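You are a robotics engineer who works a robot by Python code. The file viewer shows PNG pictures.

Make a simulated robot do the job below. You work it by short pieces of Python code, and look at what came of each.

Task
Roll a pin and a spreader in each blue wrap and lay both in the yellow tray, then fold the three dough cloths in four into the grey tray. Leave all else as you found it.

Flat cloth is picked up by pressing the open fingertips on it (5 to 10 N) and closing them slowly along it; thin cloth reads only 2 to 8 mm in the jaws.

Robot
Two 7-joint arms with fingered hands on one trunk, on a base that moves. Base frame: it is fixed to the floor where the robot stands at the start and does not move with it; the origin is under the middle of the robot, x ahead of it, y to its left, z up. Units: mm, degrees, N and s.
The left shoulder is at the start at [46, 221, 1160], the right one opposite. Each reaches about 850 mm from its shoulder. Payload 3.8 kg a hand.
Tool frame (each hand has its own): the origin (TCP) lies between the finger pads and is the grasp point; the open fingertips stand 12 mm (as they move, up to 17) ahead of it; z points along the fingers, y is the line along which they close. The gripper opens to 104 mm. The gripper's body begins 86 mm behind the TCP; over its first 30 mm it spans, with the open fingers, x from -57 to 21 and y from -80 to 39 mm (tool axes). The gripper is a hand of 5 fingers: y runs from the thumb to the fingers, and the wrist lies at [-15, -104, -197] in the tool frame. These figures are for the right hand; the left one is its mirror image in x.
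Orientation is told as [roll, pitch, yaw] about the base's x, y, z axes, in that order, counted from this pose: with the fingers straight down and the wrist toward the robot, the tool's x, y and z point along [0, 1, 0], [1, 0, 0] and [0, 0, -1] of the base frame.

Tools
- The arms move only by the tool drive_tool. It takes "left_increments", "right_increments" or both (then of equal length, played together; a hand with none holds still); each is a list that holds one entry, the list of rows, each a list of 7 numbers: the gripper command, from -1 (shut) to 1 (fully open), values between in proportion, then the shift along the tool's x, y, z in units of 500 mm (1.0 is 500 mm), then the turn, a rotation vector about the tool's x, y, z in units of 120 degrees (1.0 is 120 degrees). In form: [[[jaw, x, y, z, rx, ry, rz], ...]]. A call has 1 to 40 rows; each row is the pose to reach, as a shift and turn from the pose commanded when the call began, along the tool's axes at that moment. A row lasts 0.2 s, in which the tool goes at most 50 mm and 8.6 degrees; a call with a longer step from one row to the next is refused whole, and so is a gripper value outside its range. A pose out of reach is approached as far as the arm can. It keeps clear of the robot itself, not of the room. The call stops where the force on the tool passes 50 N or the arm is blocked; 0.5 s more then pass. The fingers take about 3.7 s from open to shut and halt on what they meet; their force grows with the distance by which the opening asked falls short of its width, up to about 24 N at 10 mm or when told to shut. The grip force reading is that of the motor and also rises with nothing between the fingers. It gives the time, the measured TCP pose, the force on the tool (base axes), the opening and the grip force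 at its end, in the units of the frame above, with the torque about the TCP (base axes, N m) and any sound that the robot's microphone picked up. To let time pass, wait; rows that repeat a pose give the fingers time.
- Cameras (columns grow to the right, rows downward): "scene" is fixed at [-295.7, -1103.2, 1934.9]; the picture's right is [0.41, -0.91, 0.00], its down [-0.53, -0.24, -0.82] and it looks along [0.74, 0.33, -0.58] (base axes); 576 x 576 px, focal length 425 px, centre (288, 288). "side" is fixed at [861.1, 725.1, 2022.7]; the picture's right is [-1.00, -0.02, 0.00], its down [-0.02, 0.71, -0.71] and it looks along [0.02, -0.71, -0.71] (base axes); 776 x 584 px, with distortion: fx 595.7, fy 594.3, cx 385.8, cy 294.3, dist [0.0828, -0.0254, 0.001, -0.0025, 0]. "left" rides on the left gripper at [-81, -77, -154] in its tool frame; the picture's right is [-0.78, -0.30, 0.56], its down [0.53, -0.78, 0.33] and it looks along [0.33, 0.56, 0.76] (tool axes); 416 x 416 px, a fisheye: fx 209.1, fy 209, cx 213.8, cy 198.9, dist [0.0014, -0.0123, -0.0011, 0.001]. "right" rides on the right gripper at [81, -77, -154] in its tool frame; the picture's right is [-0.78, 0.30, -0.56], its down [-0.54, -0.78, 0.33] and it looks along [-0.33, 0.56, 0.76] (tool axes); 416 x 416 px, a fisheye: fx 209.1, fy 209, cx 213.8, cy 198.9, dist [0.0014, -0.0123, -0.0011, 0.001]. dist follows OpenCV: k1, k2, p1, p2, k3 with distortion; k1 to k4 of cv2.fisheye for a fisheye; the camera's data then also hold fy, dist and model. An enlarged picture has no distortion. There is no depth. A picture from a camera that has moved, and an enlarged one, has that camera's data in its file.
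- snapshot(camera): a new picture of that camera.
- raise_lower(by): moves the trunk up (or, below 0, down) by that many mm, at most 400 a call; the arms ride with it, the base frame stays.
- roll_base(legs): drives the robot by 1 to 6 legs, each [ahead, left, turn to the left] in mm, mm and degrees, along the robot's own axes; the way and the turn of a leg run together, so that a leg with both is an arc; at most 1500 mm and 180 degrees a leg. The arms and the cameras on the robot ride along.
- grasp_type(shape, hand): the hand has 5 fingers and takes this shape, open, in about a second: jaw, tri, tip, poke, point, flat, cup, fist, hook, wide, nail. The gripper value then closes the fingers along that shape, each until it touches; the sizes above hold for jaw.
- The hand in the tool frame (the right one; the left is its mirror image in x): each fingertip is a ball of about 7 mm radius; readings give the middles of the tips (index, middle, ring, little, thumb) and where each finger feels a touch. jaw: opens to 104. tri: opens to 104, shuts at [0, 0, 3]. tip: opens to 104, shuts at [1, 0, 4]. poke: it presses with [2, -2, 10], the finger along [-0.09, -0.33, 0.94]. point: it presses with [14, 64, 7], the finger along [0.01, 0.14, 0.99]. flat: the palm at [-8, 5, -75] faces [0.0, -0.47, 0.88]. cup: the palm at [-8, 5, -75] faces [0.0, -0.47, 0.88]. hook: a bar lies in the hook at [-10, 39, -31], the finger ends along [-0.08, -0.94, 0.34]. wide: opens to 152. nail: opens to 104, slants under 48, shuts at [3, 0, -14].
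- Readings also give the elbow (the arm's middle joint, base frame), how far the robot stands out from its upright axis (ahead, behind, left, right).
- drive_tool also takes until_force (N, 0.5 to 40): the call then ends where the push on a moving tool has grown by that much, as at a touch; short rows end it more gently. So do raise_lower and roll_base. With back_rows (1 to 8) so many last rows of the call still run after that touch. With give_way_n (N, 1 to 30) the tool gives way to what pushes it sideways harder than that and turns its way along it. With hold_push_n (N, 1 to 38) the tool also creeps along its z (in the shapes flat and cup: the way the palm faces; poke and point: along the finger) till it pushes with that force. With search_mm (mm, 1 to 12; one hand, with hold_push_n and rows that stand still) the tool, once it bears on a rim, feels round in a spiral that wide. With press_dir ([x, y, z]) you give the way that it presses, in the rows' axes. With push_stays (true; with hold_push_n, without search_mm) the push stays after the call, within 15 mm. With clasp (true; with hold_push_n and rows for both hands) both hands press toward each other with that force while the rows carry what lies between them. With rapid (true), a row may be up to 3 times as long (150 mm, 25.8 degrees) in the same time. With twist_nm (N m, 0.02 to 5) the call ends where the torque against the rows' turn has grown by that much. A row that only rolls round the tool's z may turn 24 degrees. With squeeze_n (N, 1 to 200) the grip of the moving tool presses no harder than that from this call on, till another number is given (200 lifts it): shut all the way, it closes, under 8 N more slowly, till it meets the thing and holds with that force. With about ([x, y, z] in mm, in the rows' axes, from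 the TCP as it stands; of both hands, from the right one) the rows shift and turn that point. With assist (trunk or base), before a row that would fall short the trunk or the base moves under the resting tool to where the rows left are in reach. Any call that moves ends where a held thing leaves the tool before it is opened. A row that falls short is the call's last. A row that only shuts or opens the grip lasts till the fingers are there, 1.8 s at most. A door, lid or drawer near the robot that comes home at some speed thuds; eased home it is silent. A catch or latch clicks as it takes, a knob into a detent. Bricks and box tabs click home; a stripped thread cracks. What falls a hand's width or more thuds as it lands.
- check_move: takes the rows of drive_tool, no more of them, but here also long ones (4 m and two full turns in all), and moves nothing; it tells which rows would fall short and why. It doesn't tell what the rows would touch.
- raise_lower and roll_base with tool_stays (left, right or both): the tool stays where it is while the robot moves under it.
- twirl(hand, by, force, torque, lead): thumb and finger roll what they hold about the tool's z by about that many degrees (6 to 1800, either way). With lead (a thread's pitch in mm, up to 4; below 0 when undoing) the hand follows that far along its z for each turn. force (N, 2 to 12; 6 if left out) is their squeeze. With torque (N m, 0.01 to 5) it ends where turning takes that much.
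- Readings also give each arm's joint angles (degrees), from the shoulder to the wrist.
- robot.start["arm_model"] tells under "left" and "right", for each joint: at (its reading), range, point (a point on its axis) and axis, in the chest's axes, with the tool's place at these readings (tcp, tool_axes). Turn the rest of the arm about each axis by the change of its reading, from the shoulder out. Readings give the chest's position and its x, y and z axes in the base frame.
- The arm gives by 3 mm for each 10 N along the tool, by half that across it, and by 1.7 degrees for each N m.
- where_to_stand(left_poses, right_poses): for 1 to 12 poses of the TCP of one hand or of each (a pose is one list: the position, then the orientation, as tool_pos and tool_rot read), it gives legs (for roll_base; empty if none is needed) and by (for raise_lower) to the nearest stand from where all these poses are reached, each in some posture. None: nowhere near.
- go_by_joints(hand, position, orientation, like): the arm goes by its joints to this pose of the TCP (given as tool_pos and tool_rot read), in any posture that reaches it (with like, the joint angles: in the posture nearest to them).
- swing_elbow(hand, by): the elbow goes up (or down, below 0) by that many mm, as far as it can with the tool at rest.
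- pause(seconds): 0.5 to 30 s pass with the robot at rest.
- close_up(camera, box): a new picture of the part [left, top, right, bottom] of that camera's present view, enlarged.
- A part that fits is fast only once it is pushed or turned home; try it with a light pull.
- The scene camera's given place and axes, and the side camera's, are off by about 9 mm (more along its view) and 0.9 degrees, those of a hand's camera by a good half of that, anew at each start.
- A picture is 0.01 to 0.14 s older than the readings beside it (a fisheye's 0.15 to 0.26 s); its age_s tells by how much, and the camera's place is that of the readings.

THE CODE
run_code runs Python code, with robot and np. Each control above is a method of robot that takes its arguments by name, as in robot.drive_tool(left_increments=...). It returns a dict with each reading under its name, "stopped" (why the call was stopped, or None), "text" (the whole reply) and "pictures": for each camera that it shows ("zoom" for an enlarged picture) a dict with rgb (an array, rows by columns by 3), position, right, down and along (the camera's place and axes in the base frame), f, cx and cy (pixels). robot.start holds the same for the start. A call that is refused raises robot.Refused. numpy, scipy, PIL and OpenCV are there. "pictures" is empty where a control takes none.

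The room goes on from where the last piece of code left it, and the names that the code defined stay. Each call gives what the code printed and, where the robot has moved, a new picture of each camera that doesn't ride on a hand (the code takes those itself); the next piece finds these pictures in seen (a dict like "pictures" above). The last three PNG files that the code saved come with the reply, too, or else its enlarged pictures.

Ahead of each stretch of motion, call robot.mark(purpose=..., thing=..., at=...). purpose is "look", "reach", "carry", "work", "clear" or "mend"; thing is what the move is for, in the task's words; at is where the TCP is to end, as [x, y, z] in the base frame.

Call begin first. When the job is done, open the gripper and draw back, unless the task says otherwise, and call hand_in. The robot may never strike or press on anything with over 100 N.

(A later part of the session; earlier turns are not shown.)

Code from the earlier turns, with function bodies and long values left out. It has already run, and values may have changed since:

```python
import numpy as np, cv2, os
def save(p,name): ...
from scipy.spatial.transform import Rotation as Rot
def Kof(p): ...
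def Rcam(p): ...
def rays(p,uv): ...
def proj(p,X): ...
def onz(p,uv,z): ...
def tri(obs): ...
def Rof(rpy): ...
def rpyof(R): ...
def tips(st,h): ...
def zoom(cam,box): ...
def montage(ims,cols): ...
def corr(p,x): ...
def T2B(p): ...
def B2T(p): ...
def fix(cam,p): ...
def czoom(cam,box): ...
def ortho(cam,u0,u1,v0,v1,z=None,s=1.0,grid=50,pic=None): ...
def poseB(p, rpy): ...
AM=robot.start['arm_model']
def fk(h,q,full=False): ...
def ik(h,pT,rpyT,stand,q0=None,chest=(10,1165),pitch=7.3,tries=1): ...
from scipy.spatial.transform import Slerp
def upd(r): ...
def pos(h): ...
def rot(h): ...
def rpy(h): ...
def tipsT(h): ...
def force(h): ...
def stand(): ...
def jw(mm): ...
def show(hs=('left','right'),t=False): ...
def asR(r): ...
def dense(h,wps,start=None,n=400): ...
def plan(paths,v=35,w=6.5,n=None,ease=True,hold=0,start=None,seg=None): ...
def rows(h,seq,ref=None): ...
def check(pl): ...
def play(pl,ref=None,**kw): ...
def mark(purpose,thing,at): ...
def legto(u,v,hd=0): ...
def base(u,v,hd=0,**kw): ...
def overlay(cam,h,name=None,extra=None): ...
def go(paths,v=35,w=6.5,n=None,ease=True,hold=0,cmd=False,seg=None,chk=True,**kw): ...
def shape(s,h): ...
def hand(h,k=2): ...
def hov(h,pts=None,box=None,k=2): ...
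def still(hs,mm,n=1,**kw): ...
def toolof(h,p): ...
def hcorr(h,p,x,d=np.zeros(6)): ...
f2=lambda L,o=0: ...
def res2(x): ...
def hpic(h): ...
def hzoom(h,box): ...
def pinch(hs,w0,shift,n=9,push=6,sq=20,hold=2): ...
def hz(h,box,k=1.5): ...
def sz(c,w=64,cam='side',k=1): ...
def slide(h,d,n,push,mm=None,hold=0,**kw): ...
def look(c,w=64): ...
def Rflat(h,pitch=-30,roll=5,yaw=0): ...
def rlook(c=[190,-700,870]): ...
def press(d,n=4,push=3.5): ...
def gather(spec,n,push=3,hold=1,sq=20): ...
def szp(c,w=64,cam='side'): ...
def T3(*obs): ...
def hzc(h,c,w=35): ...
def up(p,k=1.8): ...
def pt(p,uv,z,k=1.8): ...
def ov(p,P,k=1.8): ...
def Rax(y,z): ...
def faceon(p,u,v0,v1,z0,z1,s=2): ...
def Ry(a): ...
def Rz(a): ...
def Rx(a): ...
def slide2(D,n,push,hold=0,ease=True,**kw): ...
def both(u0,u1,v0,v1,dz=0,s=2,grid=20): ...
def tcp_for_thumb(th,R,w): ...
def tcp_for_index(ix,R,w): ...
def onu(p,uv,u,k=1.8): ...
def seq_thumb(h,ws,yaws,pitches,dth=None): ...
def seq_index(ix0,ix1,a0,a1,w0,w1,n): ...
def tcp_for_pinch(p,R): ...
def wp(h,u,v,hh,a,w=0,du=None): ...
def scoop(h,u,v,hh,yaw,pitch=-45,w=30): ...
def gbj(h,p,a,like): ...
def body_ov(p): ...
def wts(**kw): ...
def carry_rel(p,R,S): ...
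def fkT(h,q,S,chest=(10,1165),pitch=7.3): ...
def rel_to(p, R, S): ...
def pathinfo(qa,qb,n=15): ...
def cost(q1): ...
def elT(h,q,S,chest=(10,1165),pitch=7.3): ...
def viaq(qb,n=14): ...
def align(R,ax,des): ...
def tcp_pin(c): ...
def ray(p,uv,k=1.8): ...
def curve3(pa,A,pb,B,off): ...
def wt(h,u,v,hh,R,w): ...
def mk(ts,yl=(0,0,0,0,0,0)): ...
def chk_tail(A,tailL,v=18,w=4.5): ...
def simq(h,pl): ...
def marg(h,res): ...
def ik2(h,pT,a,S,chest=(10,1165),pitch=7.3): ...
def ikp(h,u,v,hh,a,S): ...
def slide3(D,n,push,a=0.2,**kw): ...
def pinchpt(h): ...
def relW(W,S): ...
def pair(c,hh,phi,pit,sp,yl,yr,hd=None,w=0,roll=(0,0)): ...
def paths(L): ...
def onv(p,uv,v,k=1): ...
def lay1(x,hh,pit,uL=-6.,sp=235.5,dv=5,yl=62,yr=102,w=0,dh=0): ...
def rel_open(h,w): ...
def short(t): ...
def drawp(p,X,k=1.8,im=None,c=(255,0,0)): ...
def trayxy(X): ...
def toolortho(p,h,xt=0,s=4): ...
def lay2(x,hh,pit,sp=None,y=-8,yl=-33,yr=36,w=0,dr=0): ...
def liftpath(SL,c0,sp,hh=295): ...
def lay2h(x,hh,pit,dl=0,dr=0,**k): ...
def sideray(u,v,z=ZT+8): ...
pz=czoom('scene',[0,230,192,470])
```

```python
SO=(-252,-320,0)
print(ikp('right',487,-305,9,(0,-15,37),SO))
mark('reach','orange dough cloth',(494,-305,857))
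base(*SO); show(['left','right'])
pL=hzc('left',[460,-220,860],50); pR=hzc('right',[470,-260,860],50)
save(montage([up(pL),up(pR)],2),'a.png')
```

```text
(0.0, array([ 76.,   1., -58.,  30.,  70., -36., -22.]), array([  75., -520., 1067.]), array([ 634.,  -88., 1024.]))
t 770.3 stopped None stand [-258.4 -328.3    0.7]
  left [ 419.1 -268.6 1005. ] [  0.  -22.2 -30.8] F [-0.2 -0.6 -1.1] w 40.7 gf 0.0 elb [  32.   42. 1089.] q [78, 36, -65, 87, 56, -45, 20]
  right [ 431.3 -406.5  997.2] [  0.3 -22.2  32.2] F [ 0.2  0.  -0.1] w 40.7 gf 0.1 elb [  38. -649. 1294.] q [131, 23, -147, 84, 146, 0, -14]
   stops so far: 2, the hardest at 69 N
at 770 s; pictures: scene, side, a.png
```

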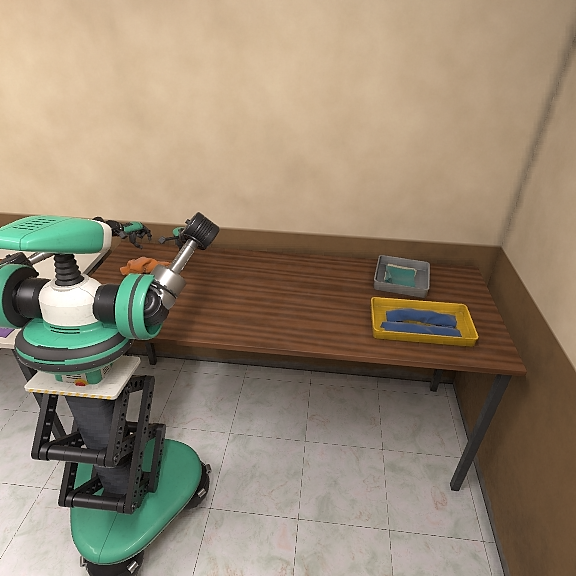

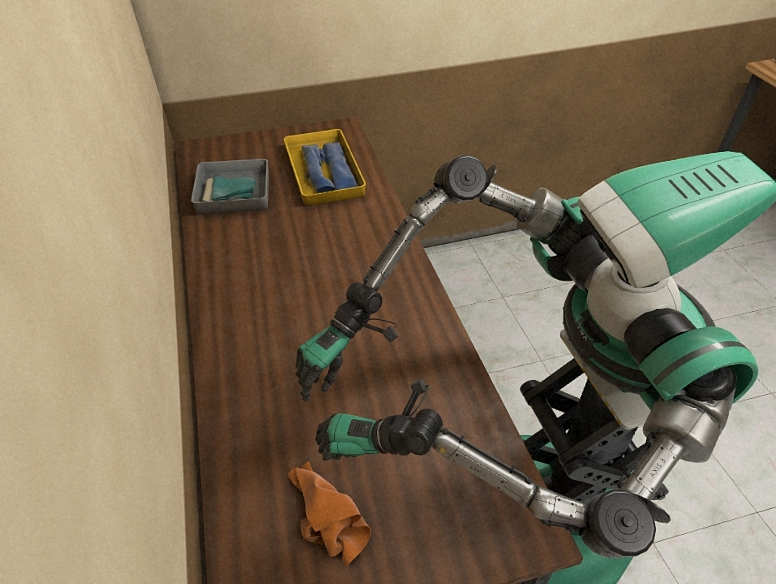

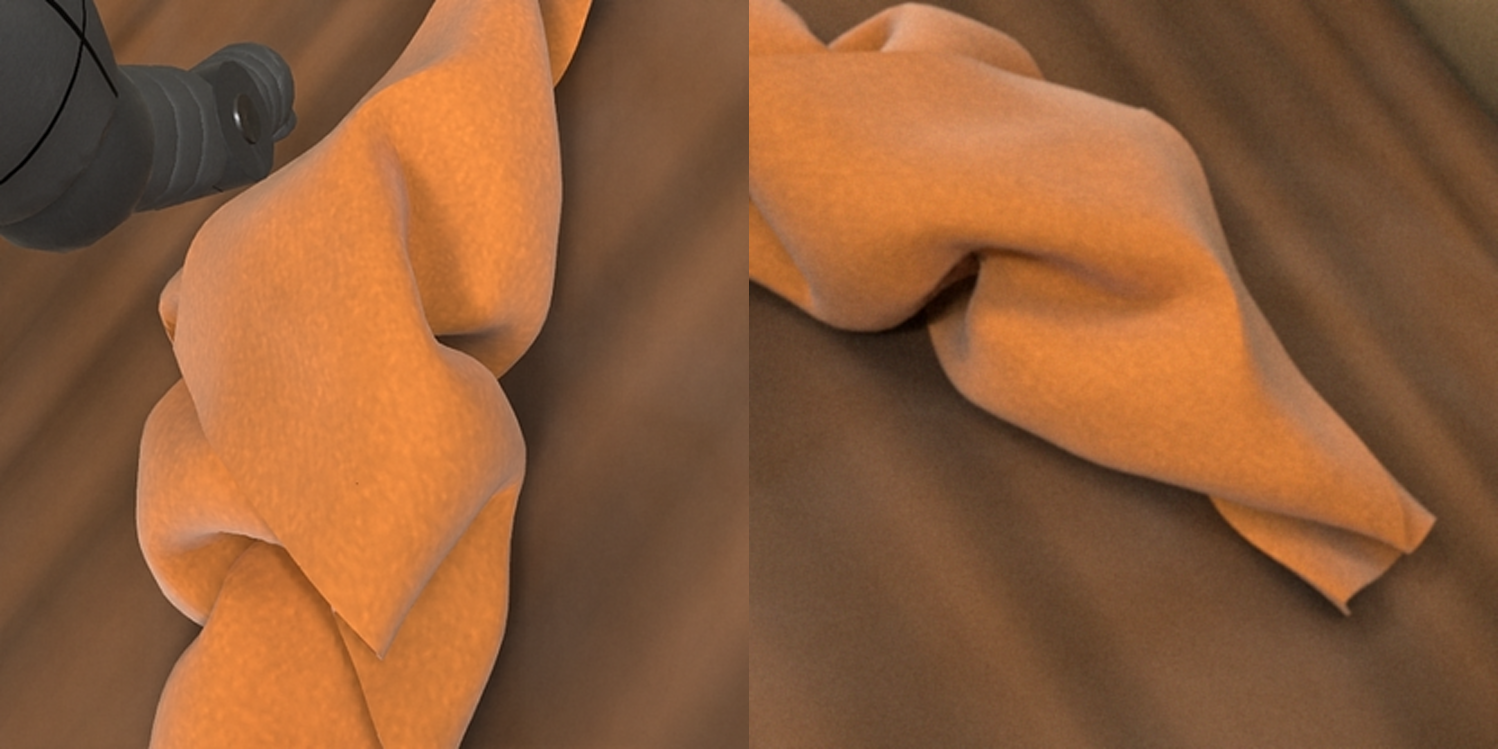

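```python
pR=hzc('right',[485,-315,858],28)
save(montage([up(pR),cv2.resize(ortho('right',420,550,-370,-240,z=858,s=5,grid=10,pic=hpic('right')),(749,749))],2),'a.png')
save(montage([sz((490,-310,852),26),sz((490,-310,852),14,'scene')],2),'b.png')
```

```text
at 770 s; pictures: a.png, b.png
```

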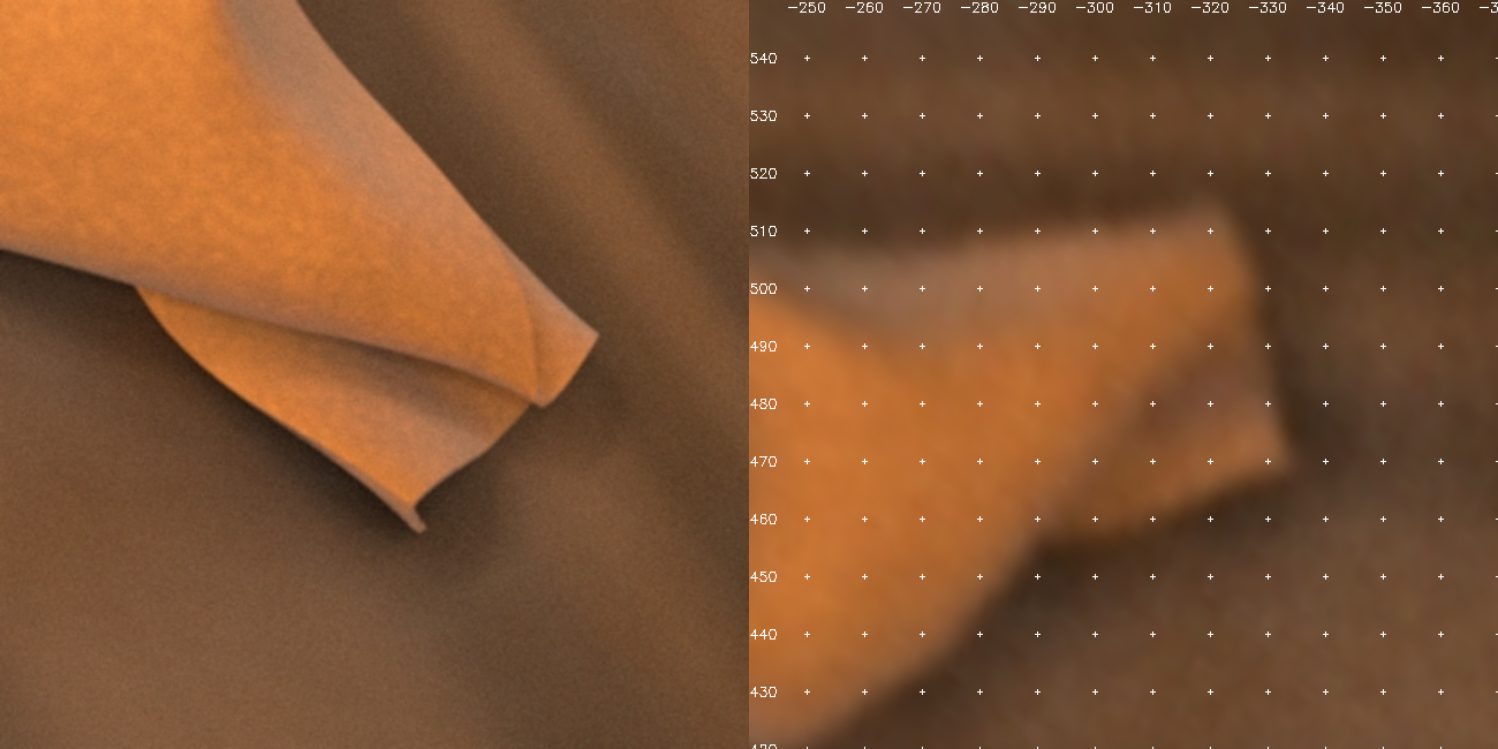

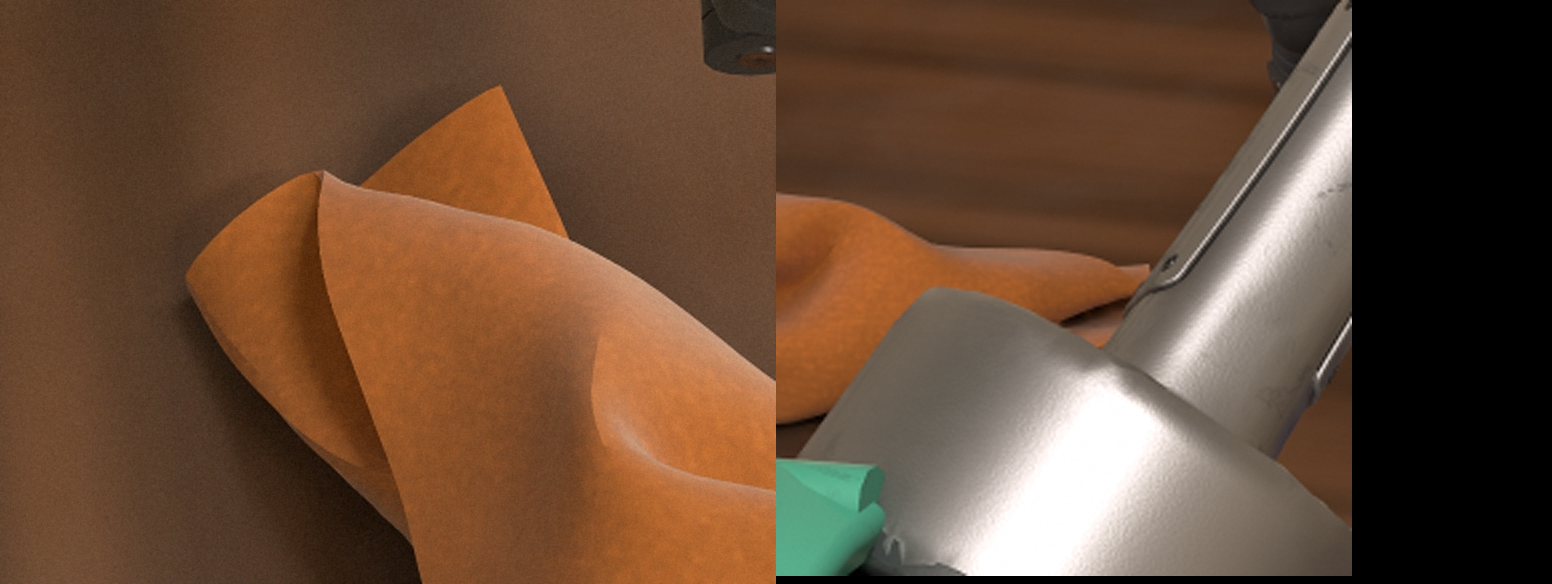

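```python
def Rhs(h,yaw,tilt=0,roll=0):
    a,t=np.radians([yaw,tilt]); z=np.array([np.cos(a)*np.cos(t),np.sin(a)*np.cos(t),-np.sin(t)]); upv=np.array([0,0,1.])-z*z[2]; upv/=np.linalg.norm(upv)
    x=upv if h=='right' else -upv; y=np.cross(z,x); return np.c_[x,y,z]@Rz(roll)
RN=Rof((0,-4,22))
tN=np.array([487,-310,848+13.])
AR=[(np.array([465,-350,935.]),Rof((0,-10,28)),66),(tN+[0,0,28],RN,76),(tN,RN,76)]
AL=[(np.array([370,-215,1030.]),Rof((20,-35,-35)),42),(np.array([320,-200,1050.]),Rof((45,-45,-45)),44),(np.array([300,-195,1060.]),Rhs('left',-50,15),45)]
print(rot('left').round(2)); print(Rhs('left',-50,15).round(2)); print(np.degrees(Rot.from_matrix(Rhs('left',-50,15)@rot('left').T).as_rotvec()).round(0))
Rt=Rhs('left',-50,15); sl=Slerp([0,1],Rot.from_matrix([rot('left'),Rt]))
AL=[(np.array([375,-215,1030.]),sl(0.35).as_matrix(),42),(np.array([325,-200,1050.]),sl(0.75).as_matrix(),44),(np.array([300,-195,1060.]),Rt,45)]
print(short(check(plan({'left':AL,'right':AR}))))
print(short(check(plan({'right':AR+[(tN+[-10,-10,100],Rof((0,-10,25)),0),(np.array([430,-360,1262.]),Rof((0,-25,35)),0)]}))))
print(ik2('left',AL[-1][0],Rt,stand()),ik2('right',tN,RN,stand()))
```

```text
[[ 0.51  0.8   0.32]
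 [ 0.86 -0.47 -0.19]
 [ 0.    0.38 -0.93]]
[[-0.17  0.77  0.62]
 [ 0.2   0.64 -0.74]
 [-0.97  0.   -0.26]]
[-77.  13.  45.]
['ok']
['ok']
(0.0, array([ 18.,  28., -13., 131.,  11., -55., 103.]), array([-137.,   27.,  910.]), array([ 356.,  210., 1097.])) (2.5, array([ 86., -10., -83.,  11.,  79., -39.,   1.]), array([  70., -464., 1108.]), array([ 638.,  -49., 1050.]))
at 770 s; pictures: scene, side
```

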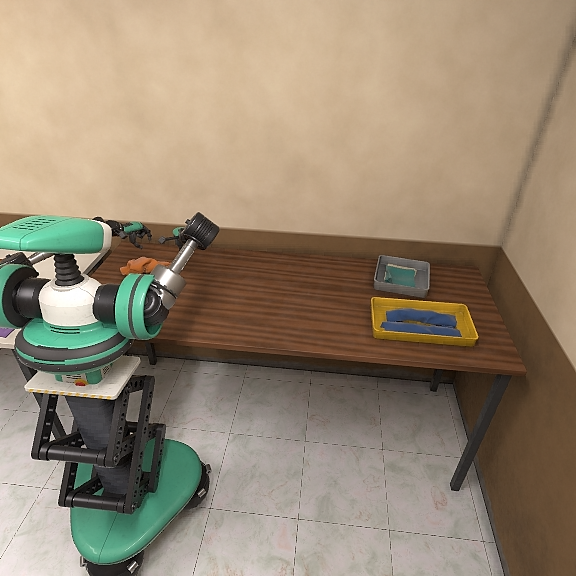

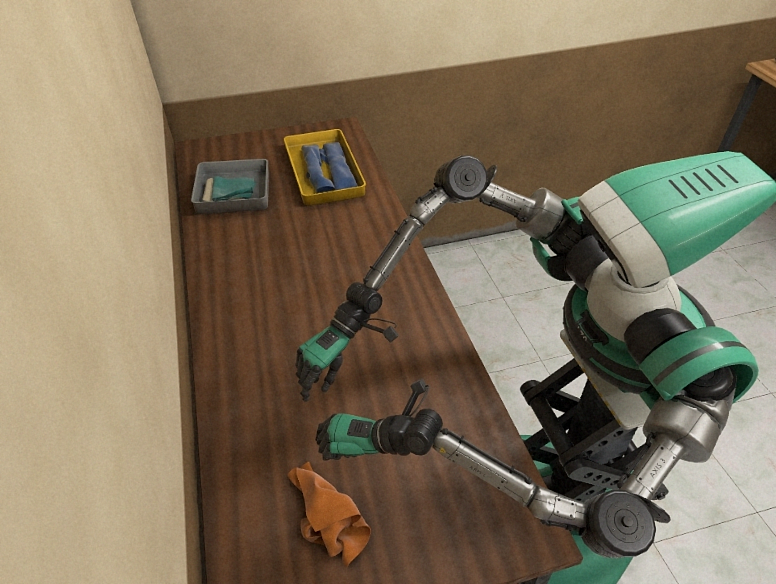

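```python
tN=np.array([487,-310,865.])
AR=[(np.array([465,-350,935.]),Rof((0,-10,28)),66),(tN+[0,0,28],RN,76),(tN,RN,76)]
AL=[(np.array([380,-215,1045.]),sl(0.4).as_matrix(),42),(np.array([335,-200,1085.]),sl(0.8).as_matrix(),44),(np.array([320,-195,1100.]),Rt,45)]
go({'left':AL,'right':AR},v=22,w=6.5); show(['left','right']); print(tipsT('right')[[0,4]].round(0))
save(montage([up(hzc('right',[487,-310,858],60)),up(hpic('left'))],2),'a.png')
save(sz((490,-310,852),40),'b.png')
```

```text
t 774.0 stopped None stand [-258.3 -328.4    0.7]
  left [ 319.7 -193.7 1100. ] [-74.9   0.1  40. ] F [-1.2 -1.2 -2. ] w 45.8 gf 0.0 elb [-91.  97. 989.] q [35, 47, -25, 128, 16, -56, 122]
  right [ 485.3 -310.6  865.3] [ 0.  -4.2 22.1] F [ 0.1 -0.1  0.2] w 73.9 gf 0.0 elb [  71. -466. 1112.] q [88, -10, -100, 11, 96, -38, 1]
   left joints allow a turn about the tool's z of: [350.0, -100.0] | right joints allow a turn about the tool's z of: [10.0, 0.0] | stops so far: 2, the hardest at 69 N
[[ 527. -293.  865.]
 [ 444. -328.  859.]]
at 774 s; pictures: scene, side, a.png, b.png
```

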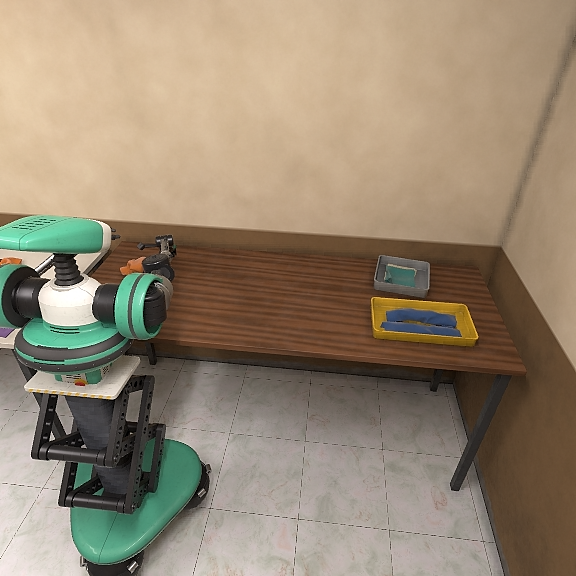

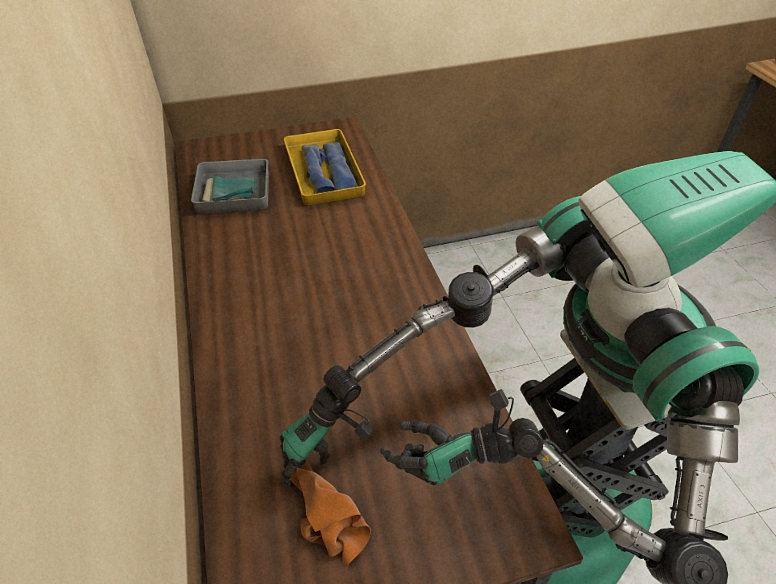

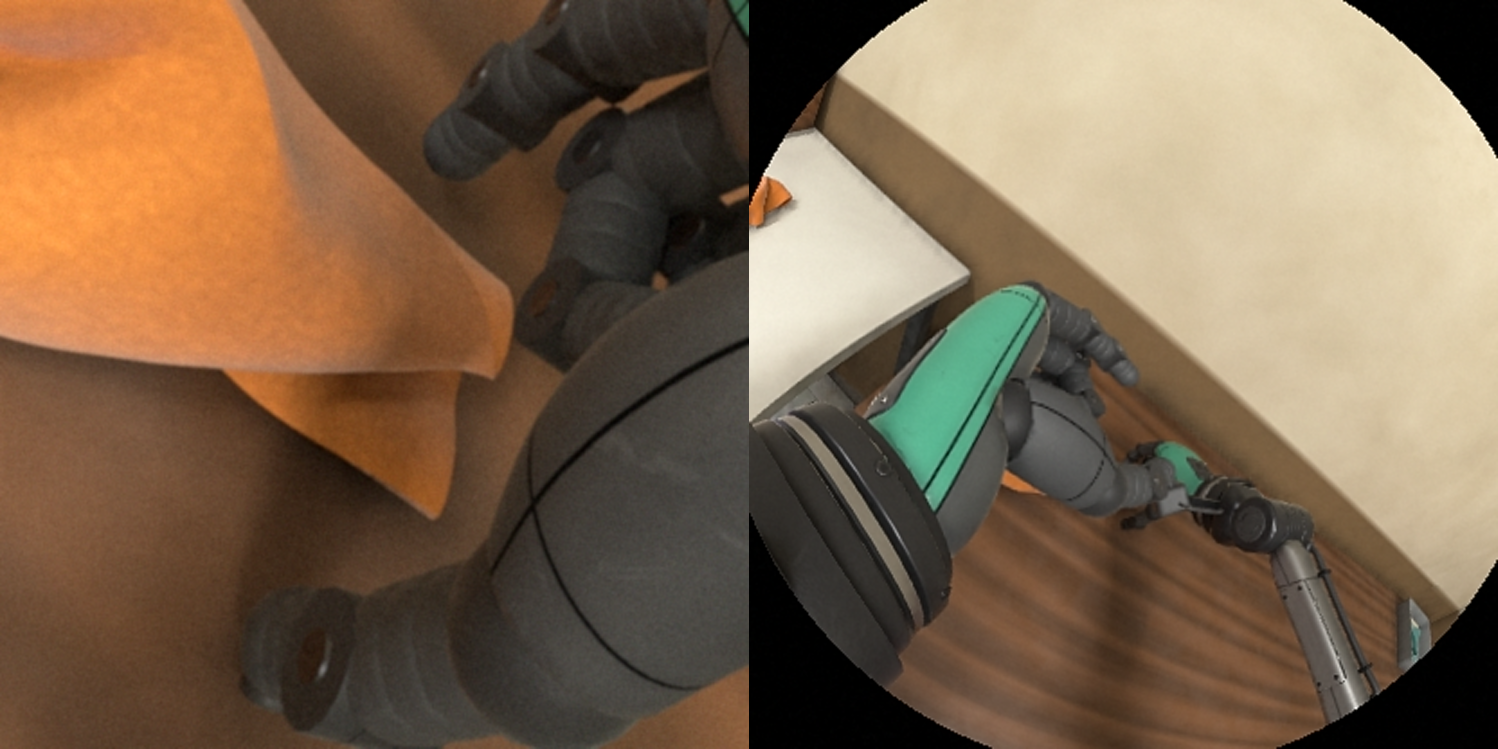

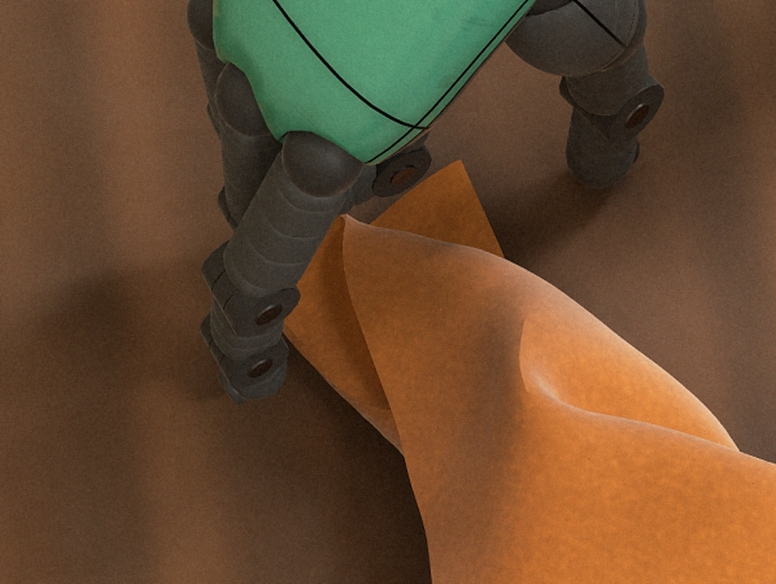

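```python
go({'right':[(pos('right')+[0,0,-2],None,0)]},n=13,ease=False,hold=3,squeeze_n=5); show(['right']); print(tipsT('right')[[0,4]].round(0))
save(up(hzc('right',[487,-310,858],45)),'a.png')
save(sz((490,-310,852),40),'b.png')
```

```text
t 780.9 stopped None stand [-258.3 -328.4    0.7]
  right [ 484.7 -310.6  864. ] [ 0.  -4.2 22.1] F [ 0.4 -0.   1. ] w 8.8 gf 5.3 elb [  71. -465. 1111.] q [89, -11, -113, 10, 110, -37, 0]
   left_mean force: [-0.79, -1.62, -1.96] | right_mean force: [0.31, 0.13, 0.82] | right joints allow a turn about the tool's z of: [20.0, 0.0] | stops so far: 2, the hardest at 69 N
[[ 492. -306.  862.]
 [ 476. -314.  862.]]
at 781 s; pictures: scene, side, a.png, b.png
```

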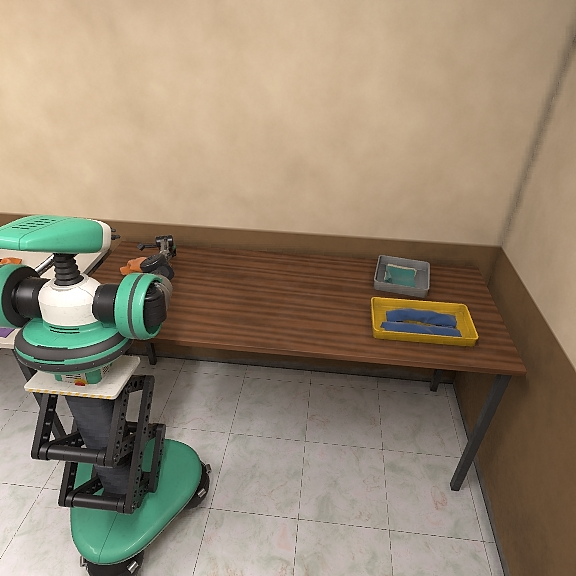

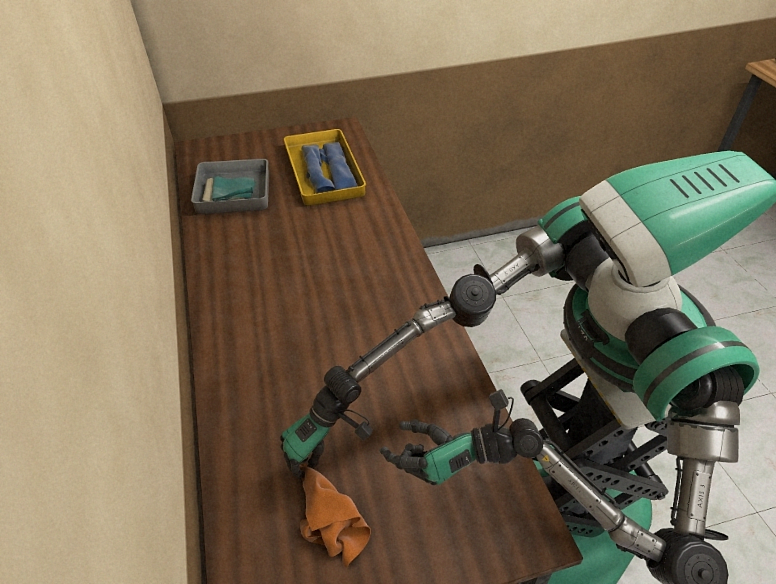

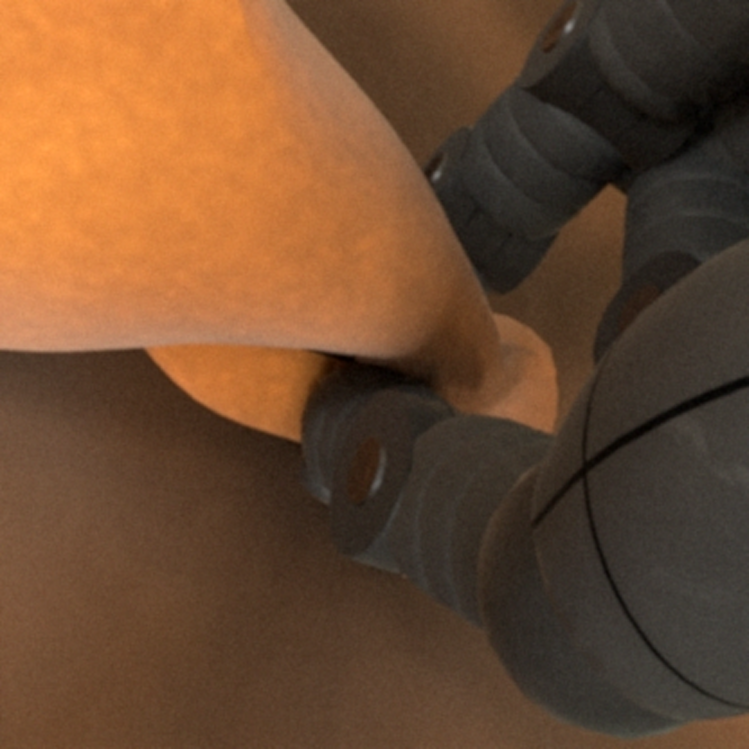

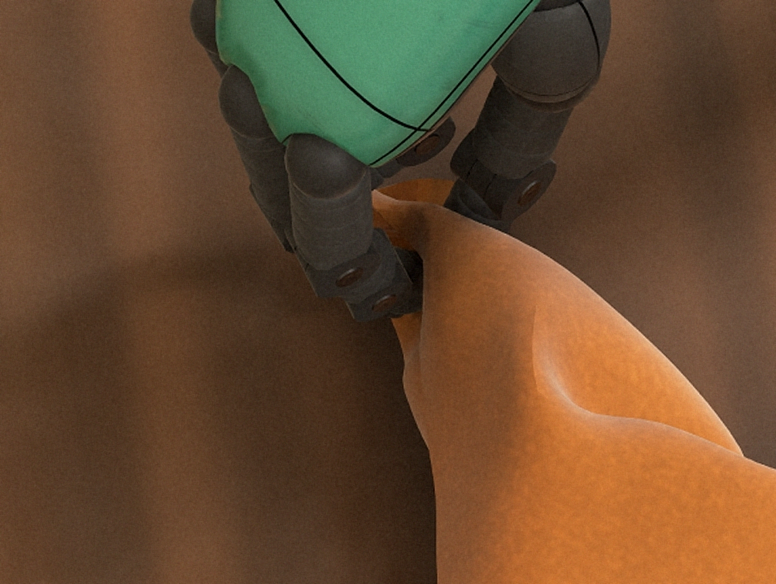

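```python
mark('carry','orange dough cloth (lift to let it unfold)',(430,-360,1290))
go({'right':[(pos('right')+[-4,0,30],Rof((0,-6,23)),0),(np.array([470,-310,1000.]),Rof((0,-14,27)),0),(np.array([430,-350,1290.]),Rof((0,-28,35)),0)]},v=26,squeeze_n=5); show(['left','right'])
ps=szp((430,-350,1120),150); pc=szp((430,-350,1120),70,'scene')
save(montage([ps['rgb'],pc['rgb']],2),'a.png')
pL=hpic('left'); pR=hpic('right')
save(montage([up(pL),up(pR)],2),'b.png')
```

```text
t 785.1 stopped None stand [-258.3 -328.4    0.7]
  left [ 319.7 -193.8 1100. ] [-74.8   0.1  40. ] F [-1.  -1.4 -2. ] w 45.8 gf 0.0 elb [-92.  97. 990.] q [35, 47, -25, 128, 16, -56, 122]
  right [ 431.9 -348.3 1289.8] [  0.1 -27.6  34.5] F [ 0.2  0.3 -0.3] w 7.9 gf 4.8 elb [  34. -641. 1305.] q [129, 24, -98, 62, 107, -43, 7]
   right joints allow a turn about the tool's z of: [90.0, -40.0] | stops so far: 2, the hardest at 69 N
at 786 s; pictures: scene, side, a.png, b.png
```

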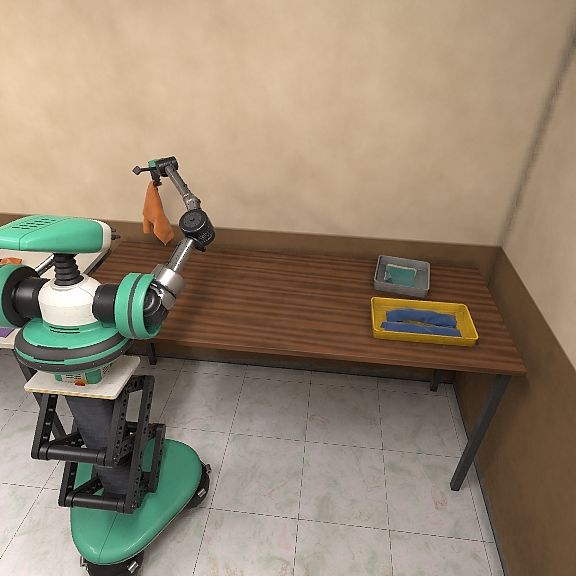

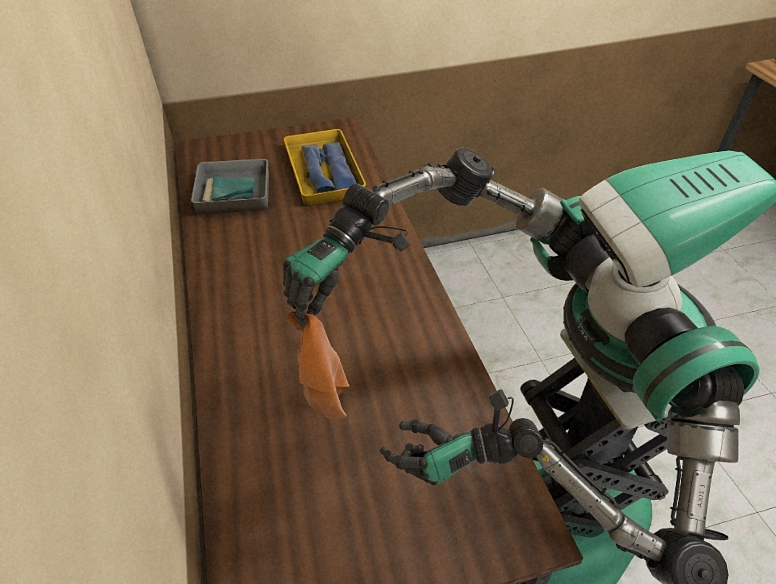

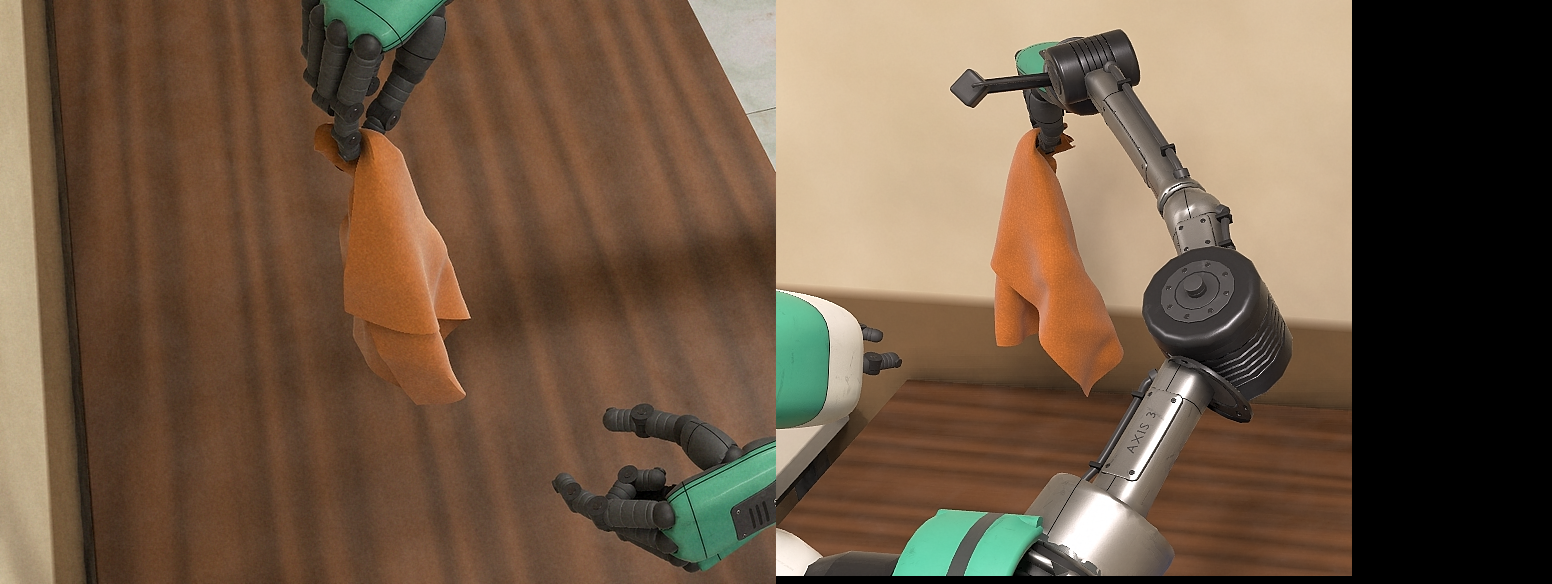

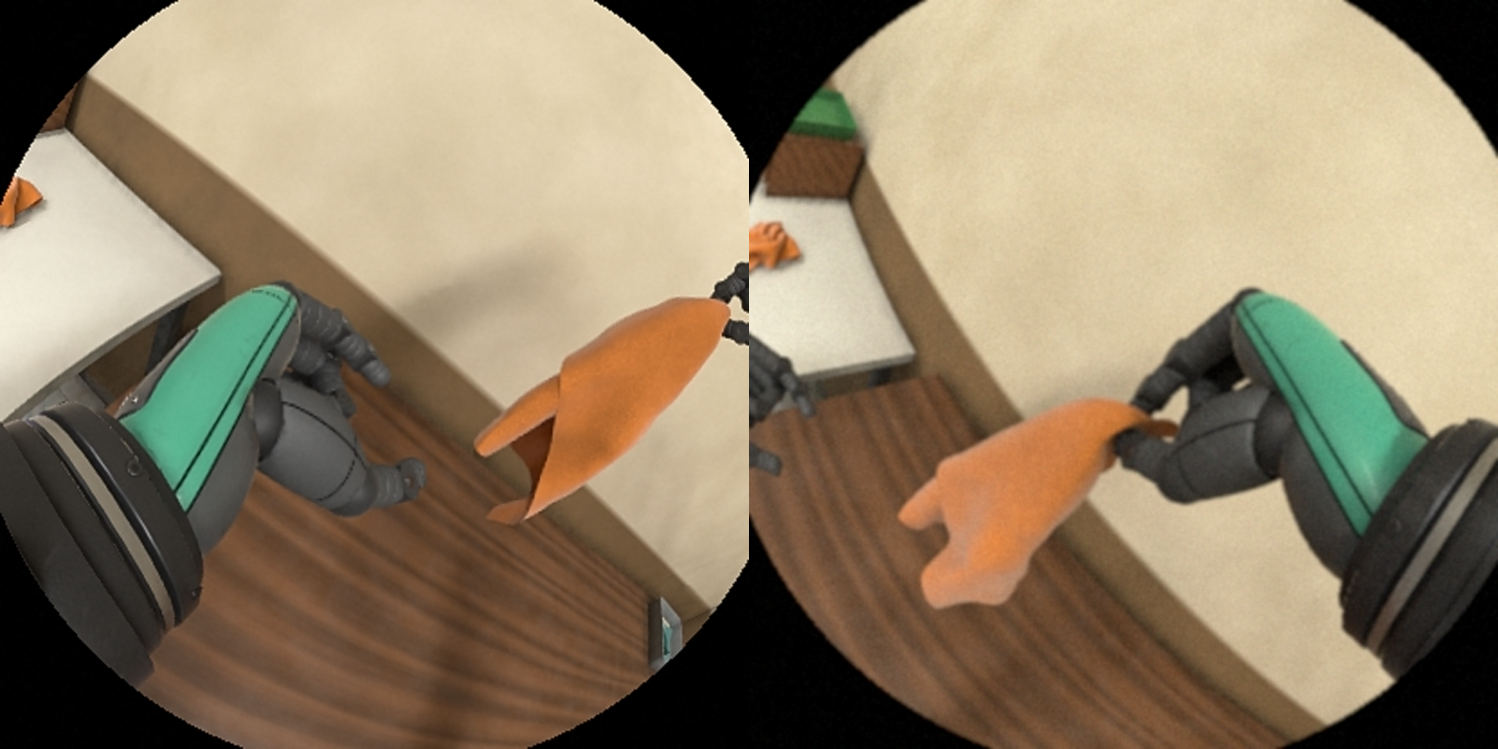

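```python
ps=szp((430,-340,1130),76); pc=szp((430,-350,1130),38,'scene')
save(montage([up(ps,1.25),up(pc,1.27)],2),'a.png')
pL=hzc('left',(430,-345,1130),62); pR=hzc('right',(425,-345,1120),55)
save(montage([up(pL),up(pR)],2),'b.png')
```

```text
at 789 s; pictures: a.png, b.png
```

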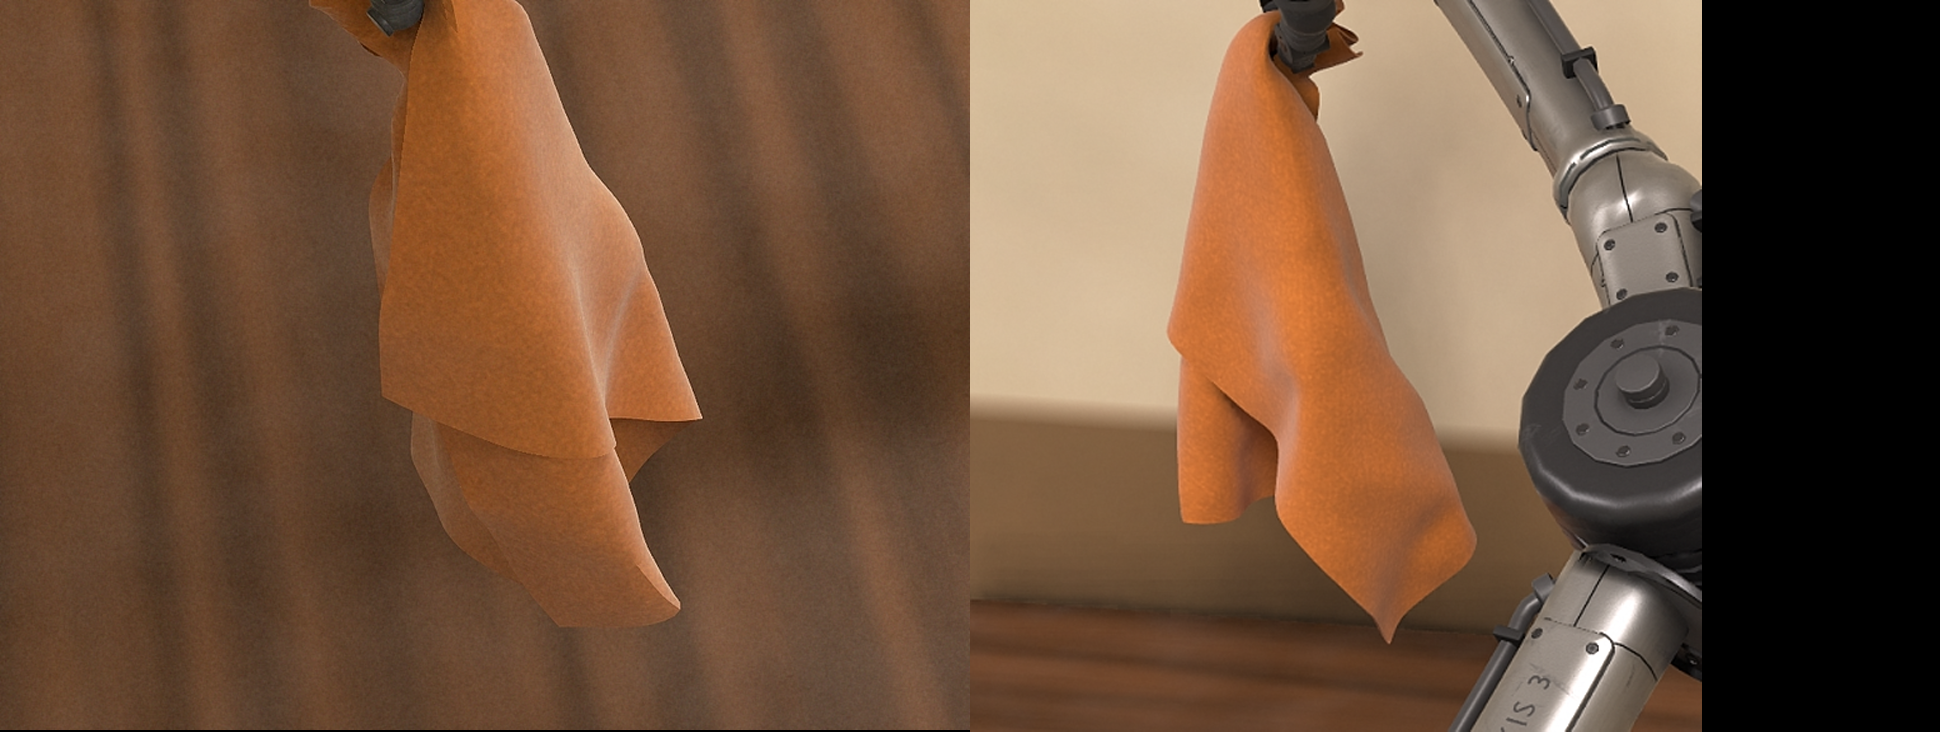

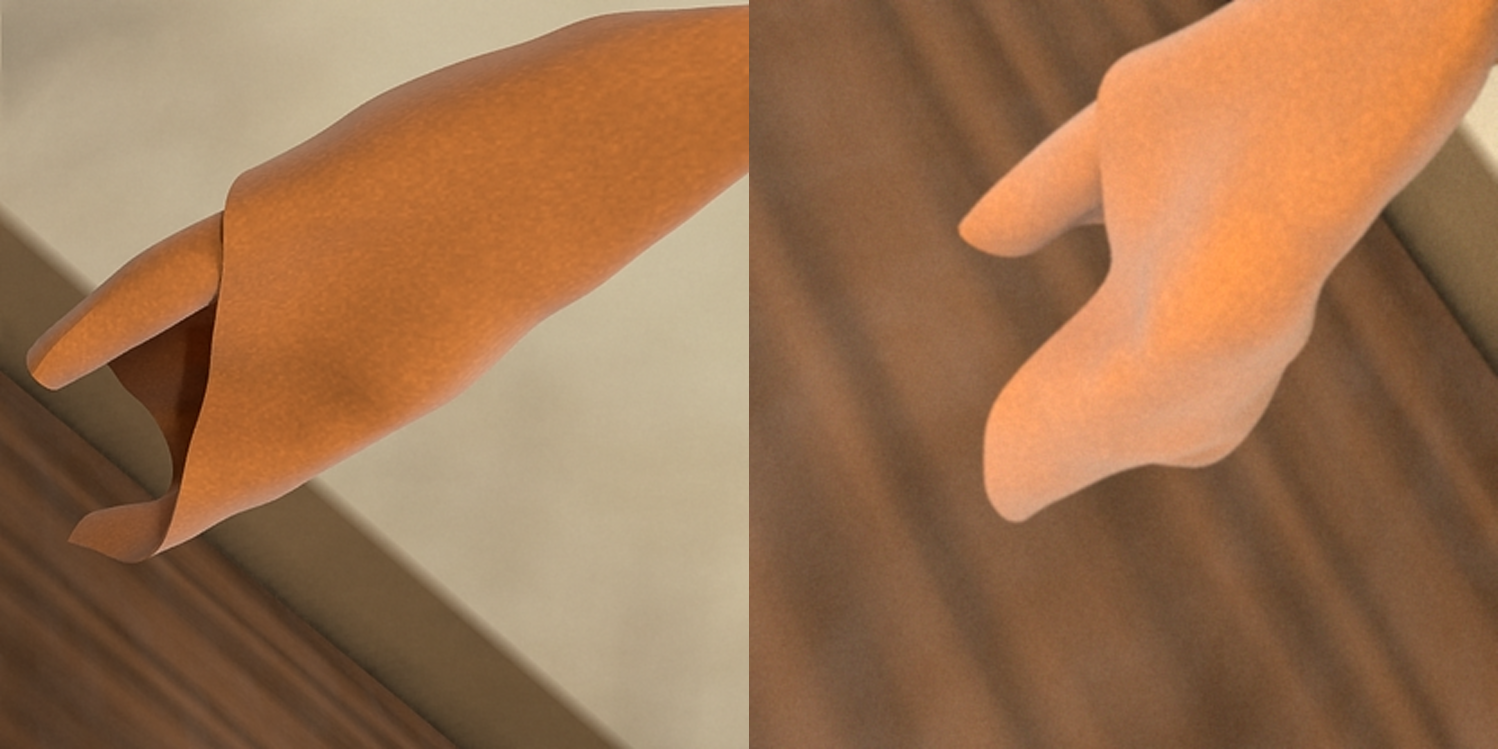

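```python
print('C',T3((pc,(420,643),1.27),(pL,(68,543),1.8)))
print('R tip',T3((ps,(702,418),1.25),(pL,(165,548),1.8)), T3((ps,(702,418),1.25),(pc,(310,510),1.27)))
print('pleat',T3((ps,(680,605),1.25),(pc,(213,521),1.27)),T3((ps,(680,605),1.25),(pL,(45,388),1.8)))
print('A-C fold',T3((ps,(612,450),1.25),(pc,(202,342),1.27)))
qL=hzc('left',(420,-400,985),26); save(montage([up(qL),up(szp((420,-400,1000),16,'scene'),1.3)],2),'a.png')
```

```text
C (array([ 397., -366.,  170.]), [0.0, 0.0])
R tip (array([ 366., -353.,  224.]), [0.9, 0.9]) (array([ 370., -337.,  247.]), [1.6, 1.6])
pleat (array([ 389., -284.,  229.]), [0.3, 0.3]) (array([ 388., -289.,  227.]), [2.7, 2.7])
A-C fold (array([ 404., -287.,  308.]), [0.3, 0.3])
at 789 s; pictures: a.png
```

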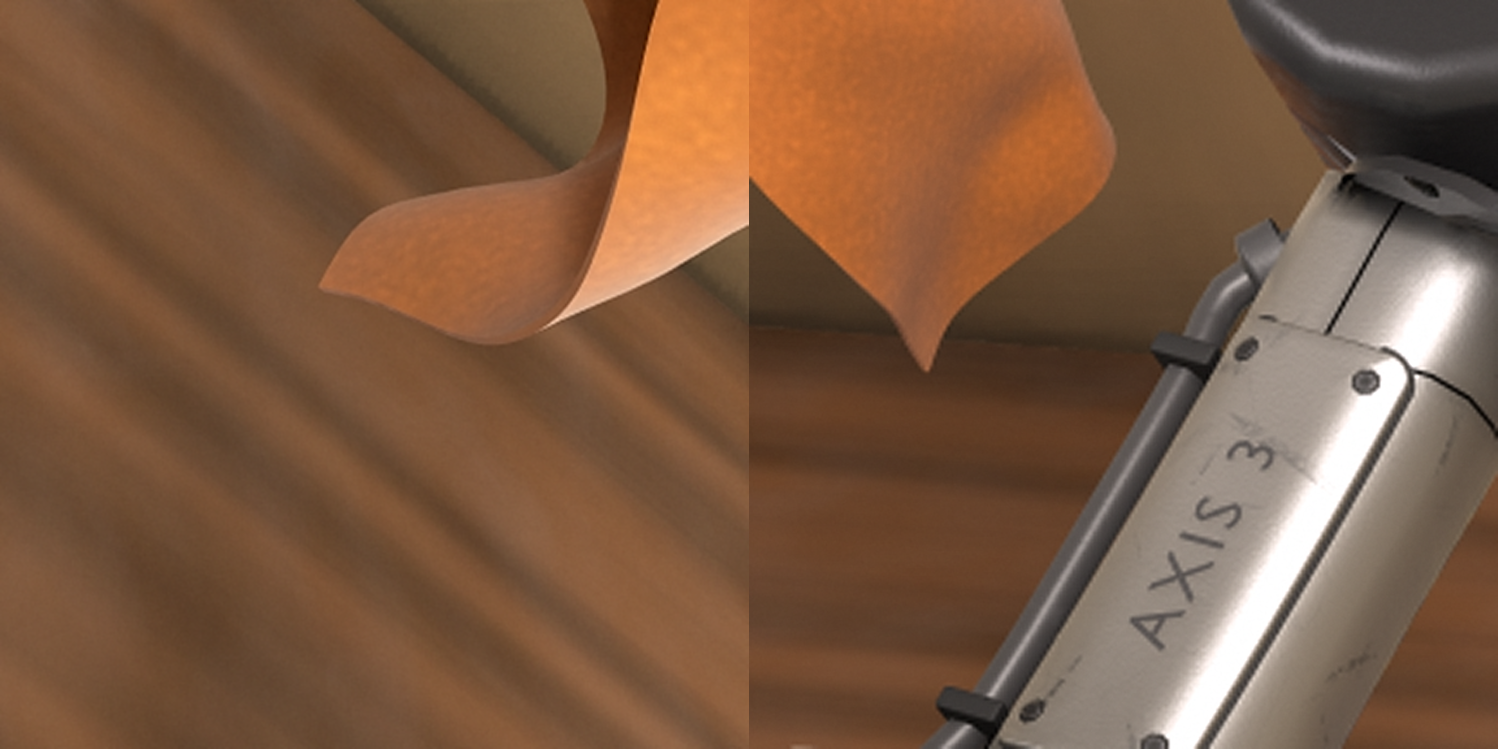

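```python
def unk(L,k): return [tuple(((np.array(a,float)+.5)/k-.5).round(1)) for a in L]
e1s=unk([(420,643),(408,620),(385,597),(350,560),(312,513),(307,480),(308,435),(280,410),(240,375),(202,342)],1.27)
e2s=unk([(420,643),(430,618),(455,596),(485,575),(505,548),(503,525)],1.27)
e1l=unk([(68,543),(100,552),(125,562),(150,558),(168,540),(180,490),(200,410),(212,340),(222,280),(225,210),(235,180)],1.8)
e2l=unk([(68,543),(80,520),(95,511),(130,505),(165,499),(173,470),(165,435),(145,402),(108,365)],1.8)
def crv(pa,A,pb,B):
    B=np.array(B,float); Bd=np.concatenate([np.linspace(B[i],B[i+1],15) for i in range(len(B)-1)]); RB=[ray(pb,b) for b in Bd]; out=[]
    for a in A:
        o,d=ray(pa,a); c=[]
        for (o2,d2) in RB:
            s,*_=np.linalg.lstsq(np.c_[d,-d2],o2-o,rcond=None); c.append((np.linalg.norm(o+d*s[0]-o2-d2*s[1]),o2+d2*s[1]))
        e,X=min(c,key=lambda t:t[0]); out.append(X); print(X.round(0),round(e,1))
    return np.array(out)
E1=crv(pc,e1s,pL,e1l); print(); E2=crv(pc,e2s,pL,e2l)
print(B2T(pL['position']).round(0),B2T(pc['position']).round(0))
```

```text
[ 452. -277. 1119.] 0.5
[ 455. -274. 1124.] 0.2
[ 455. -268. 1130.] 0.3
[ 458. -260. 1138.] 0.2
[ 457. -253. 1147.] 3.6
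[ 458. -254. 1146.] 11.6
[ 462. -255. 1145.] 22.0
[ 456. -253. 1147.] 29.2
[ 447. -249. 1149.] 39.0
[ 438. -246. 1151.] 48.3

[ 461. -270. 1096.] 16.8
[ 464. -272. 1095.] 23.0
[ 472. -275. 1091.] 28.3
[ 481. -279. 1087.] 33.4
[ 487. -282. 1085.] 40.0
[ 487. -282. 1085.] 45.7
[ 175. -147. 1217.] [-1142. -1054.  1934.]
at 789 s; pictures: none, as the robot has not moved
```

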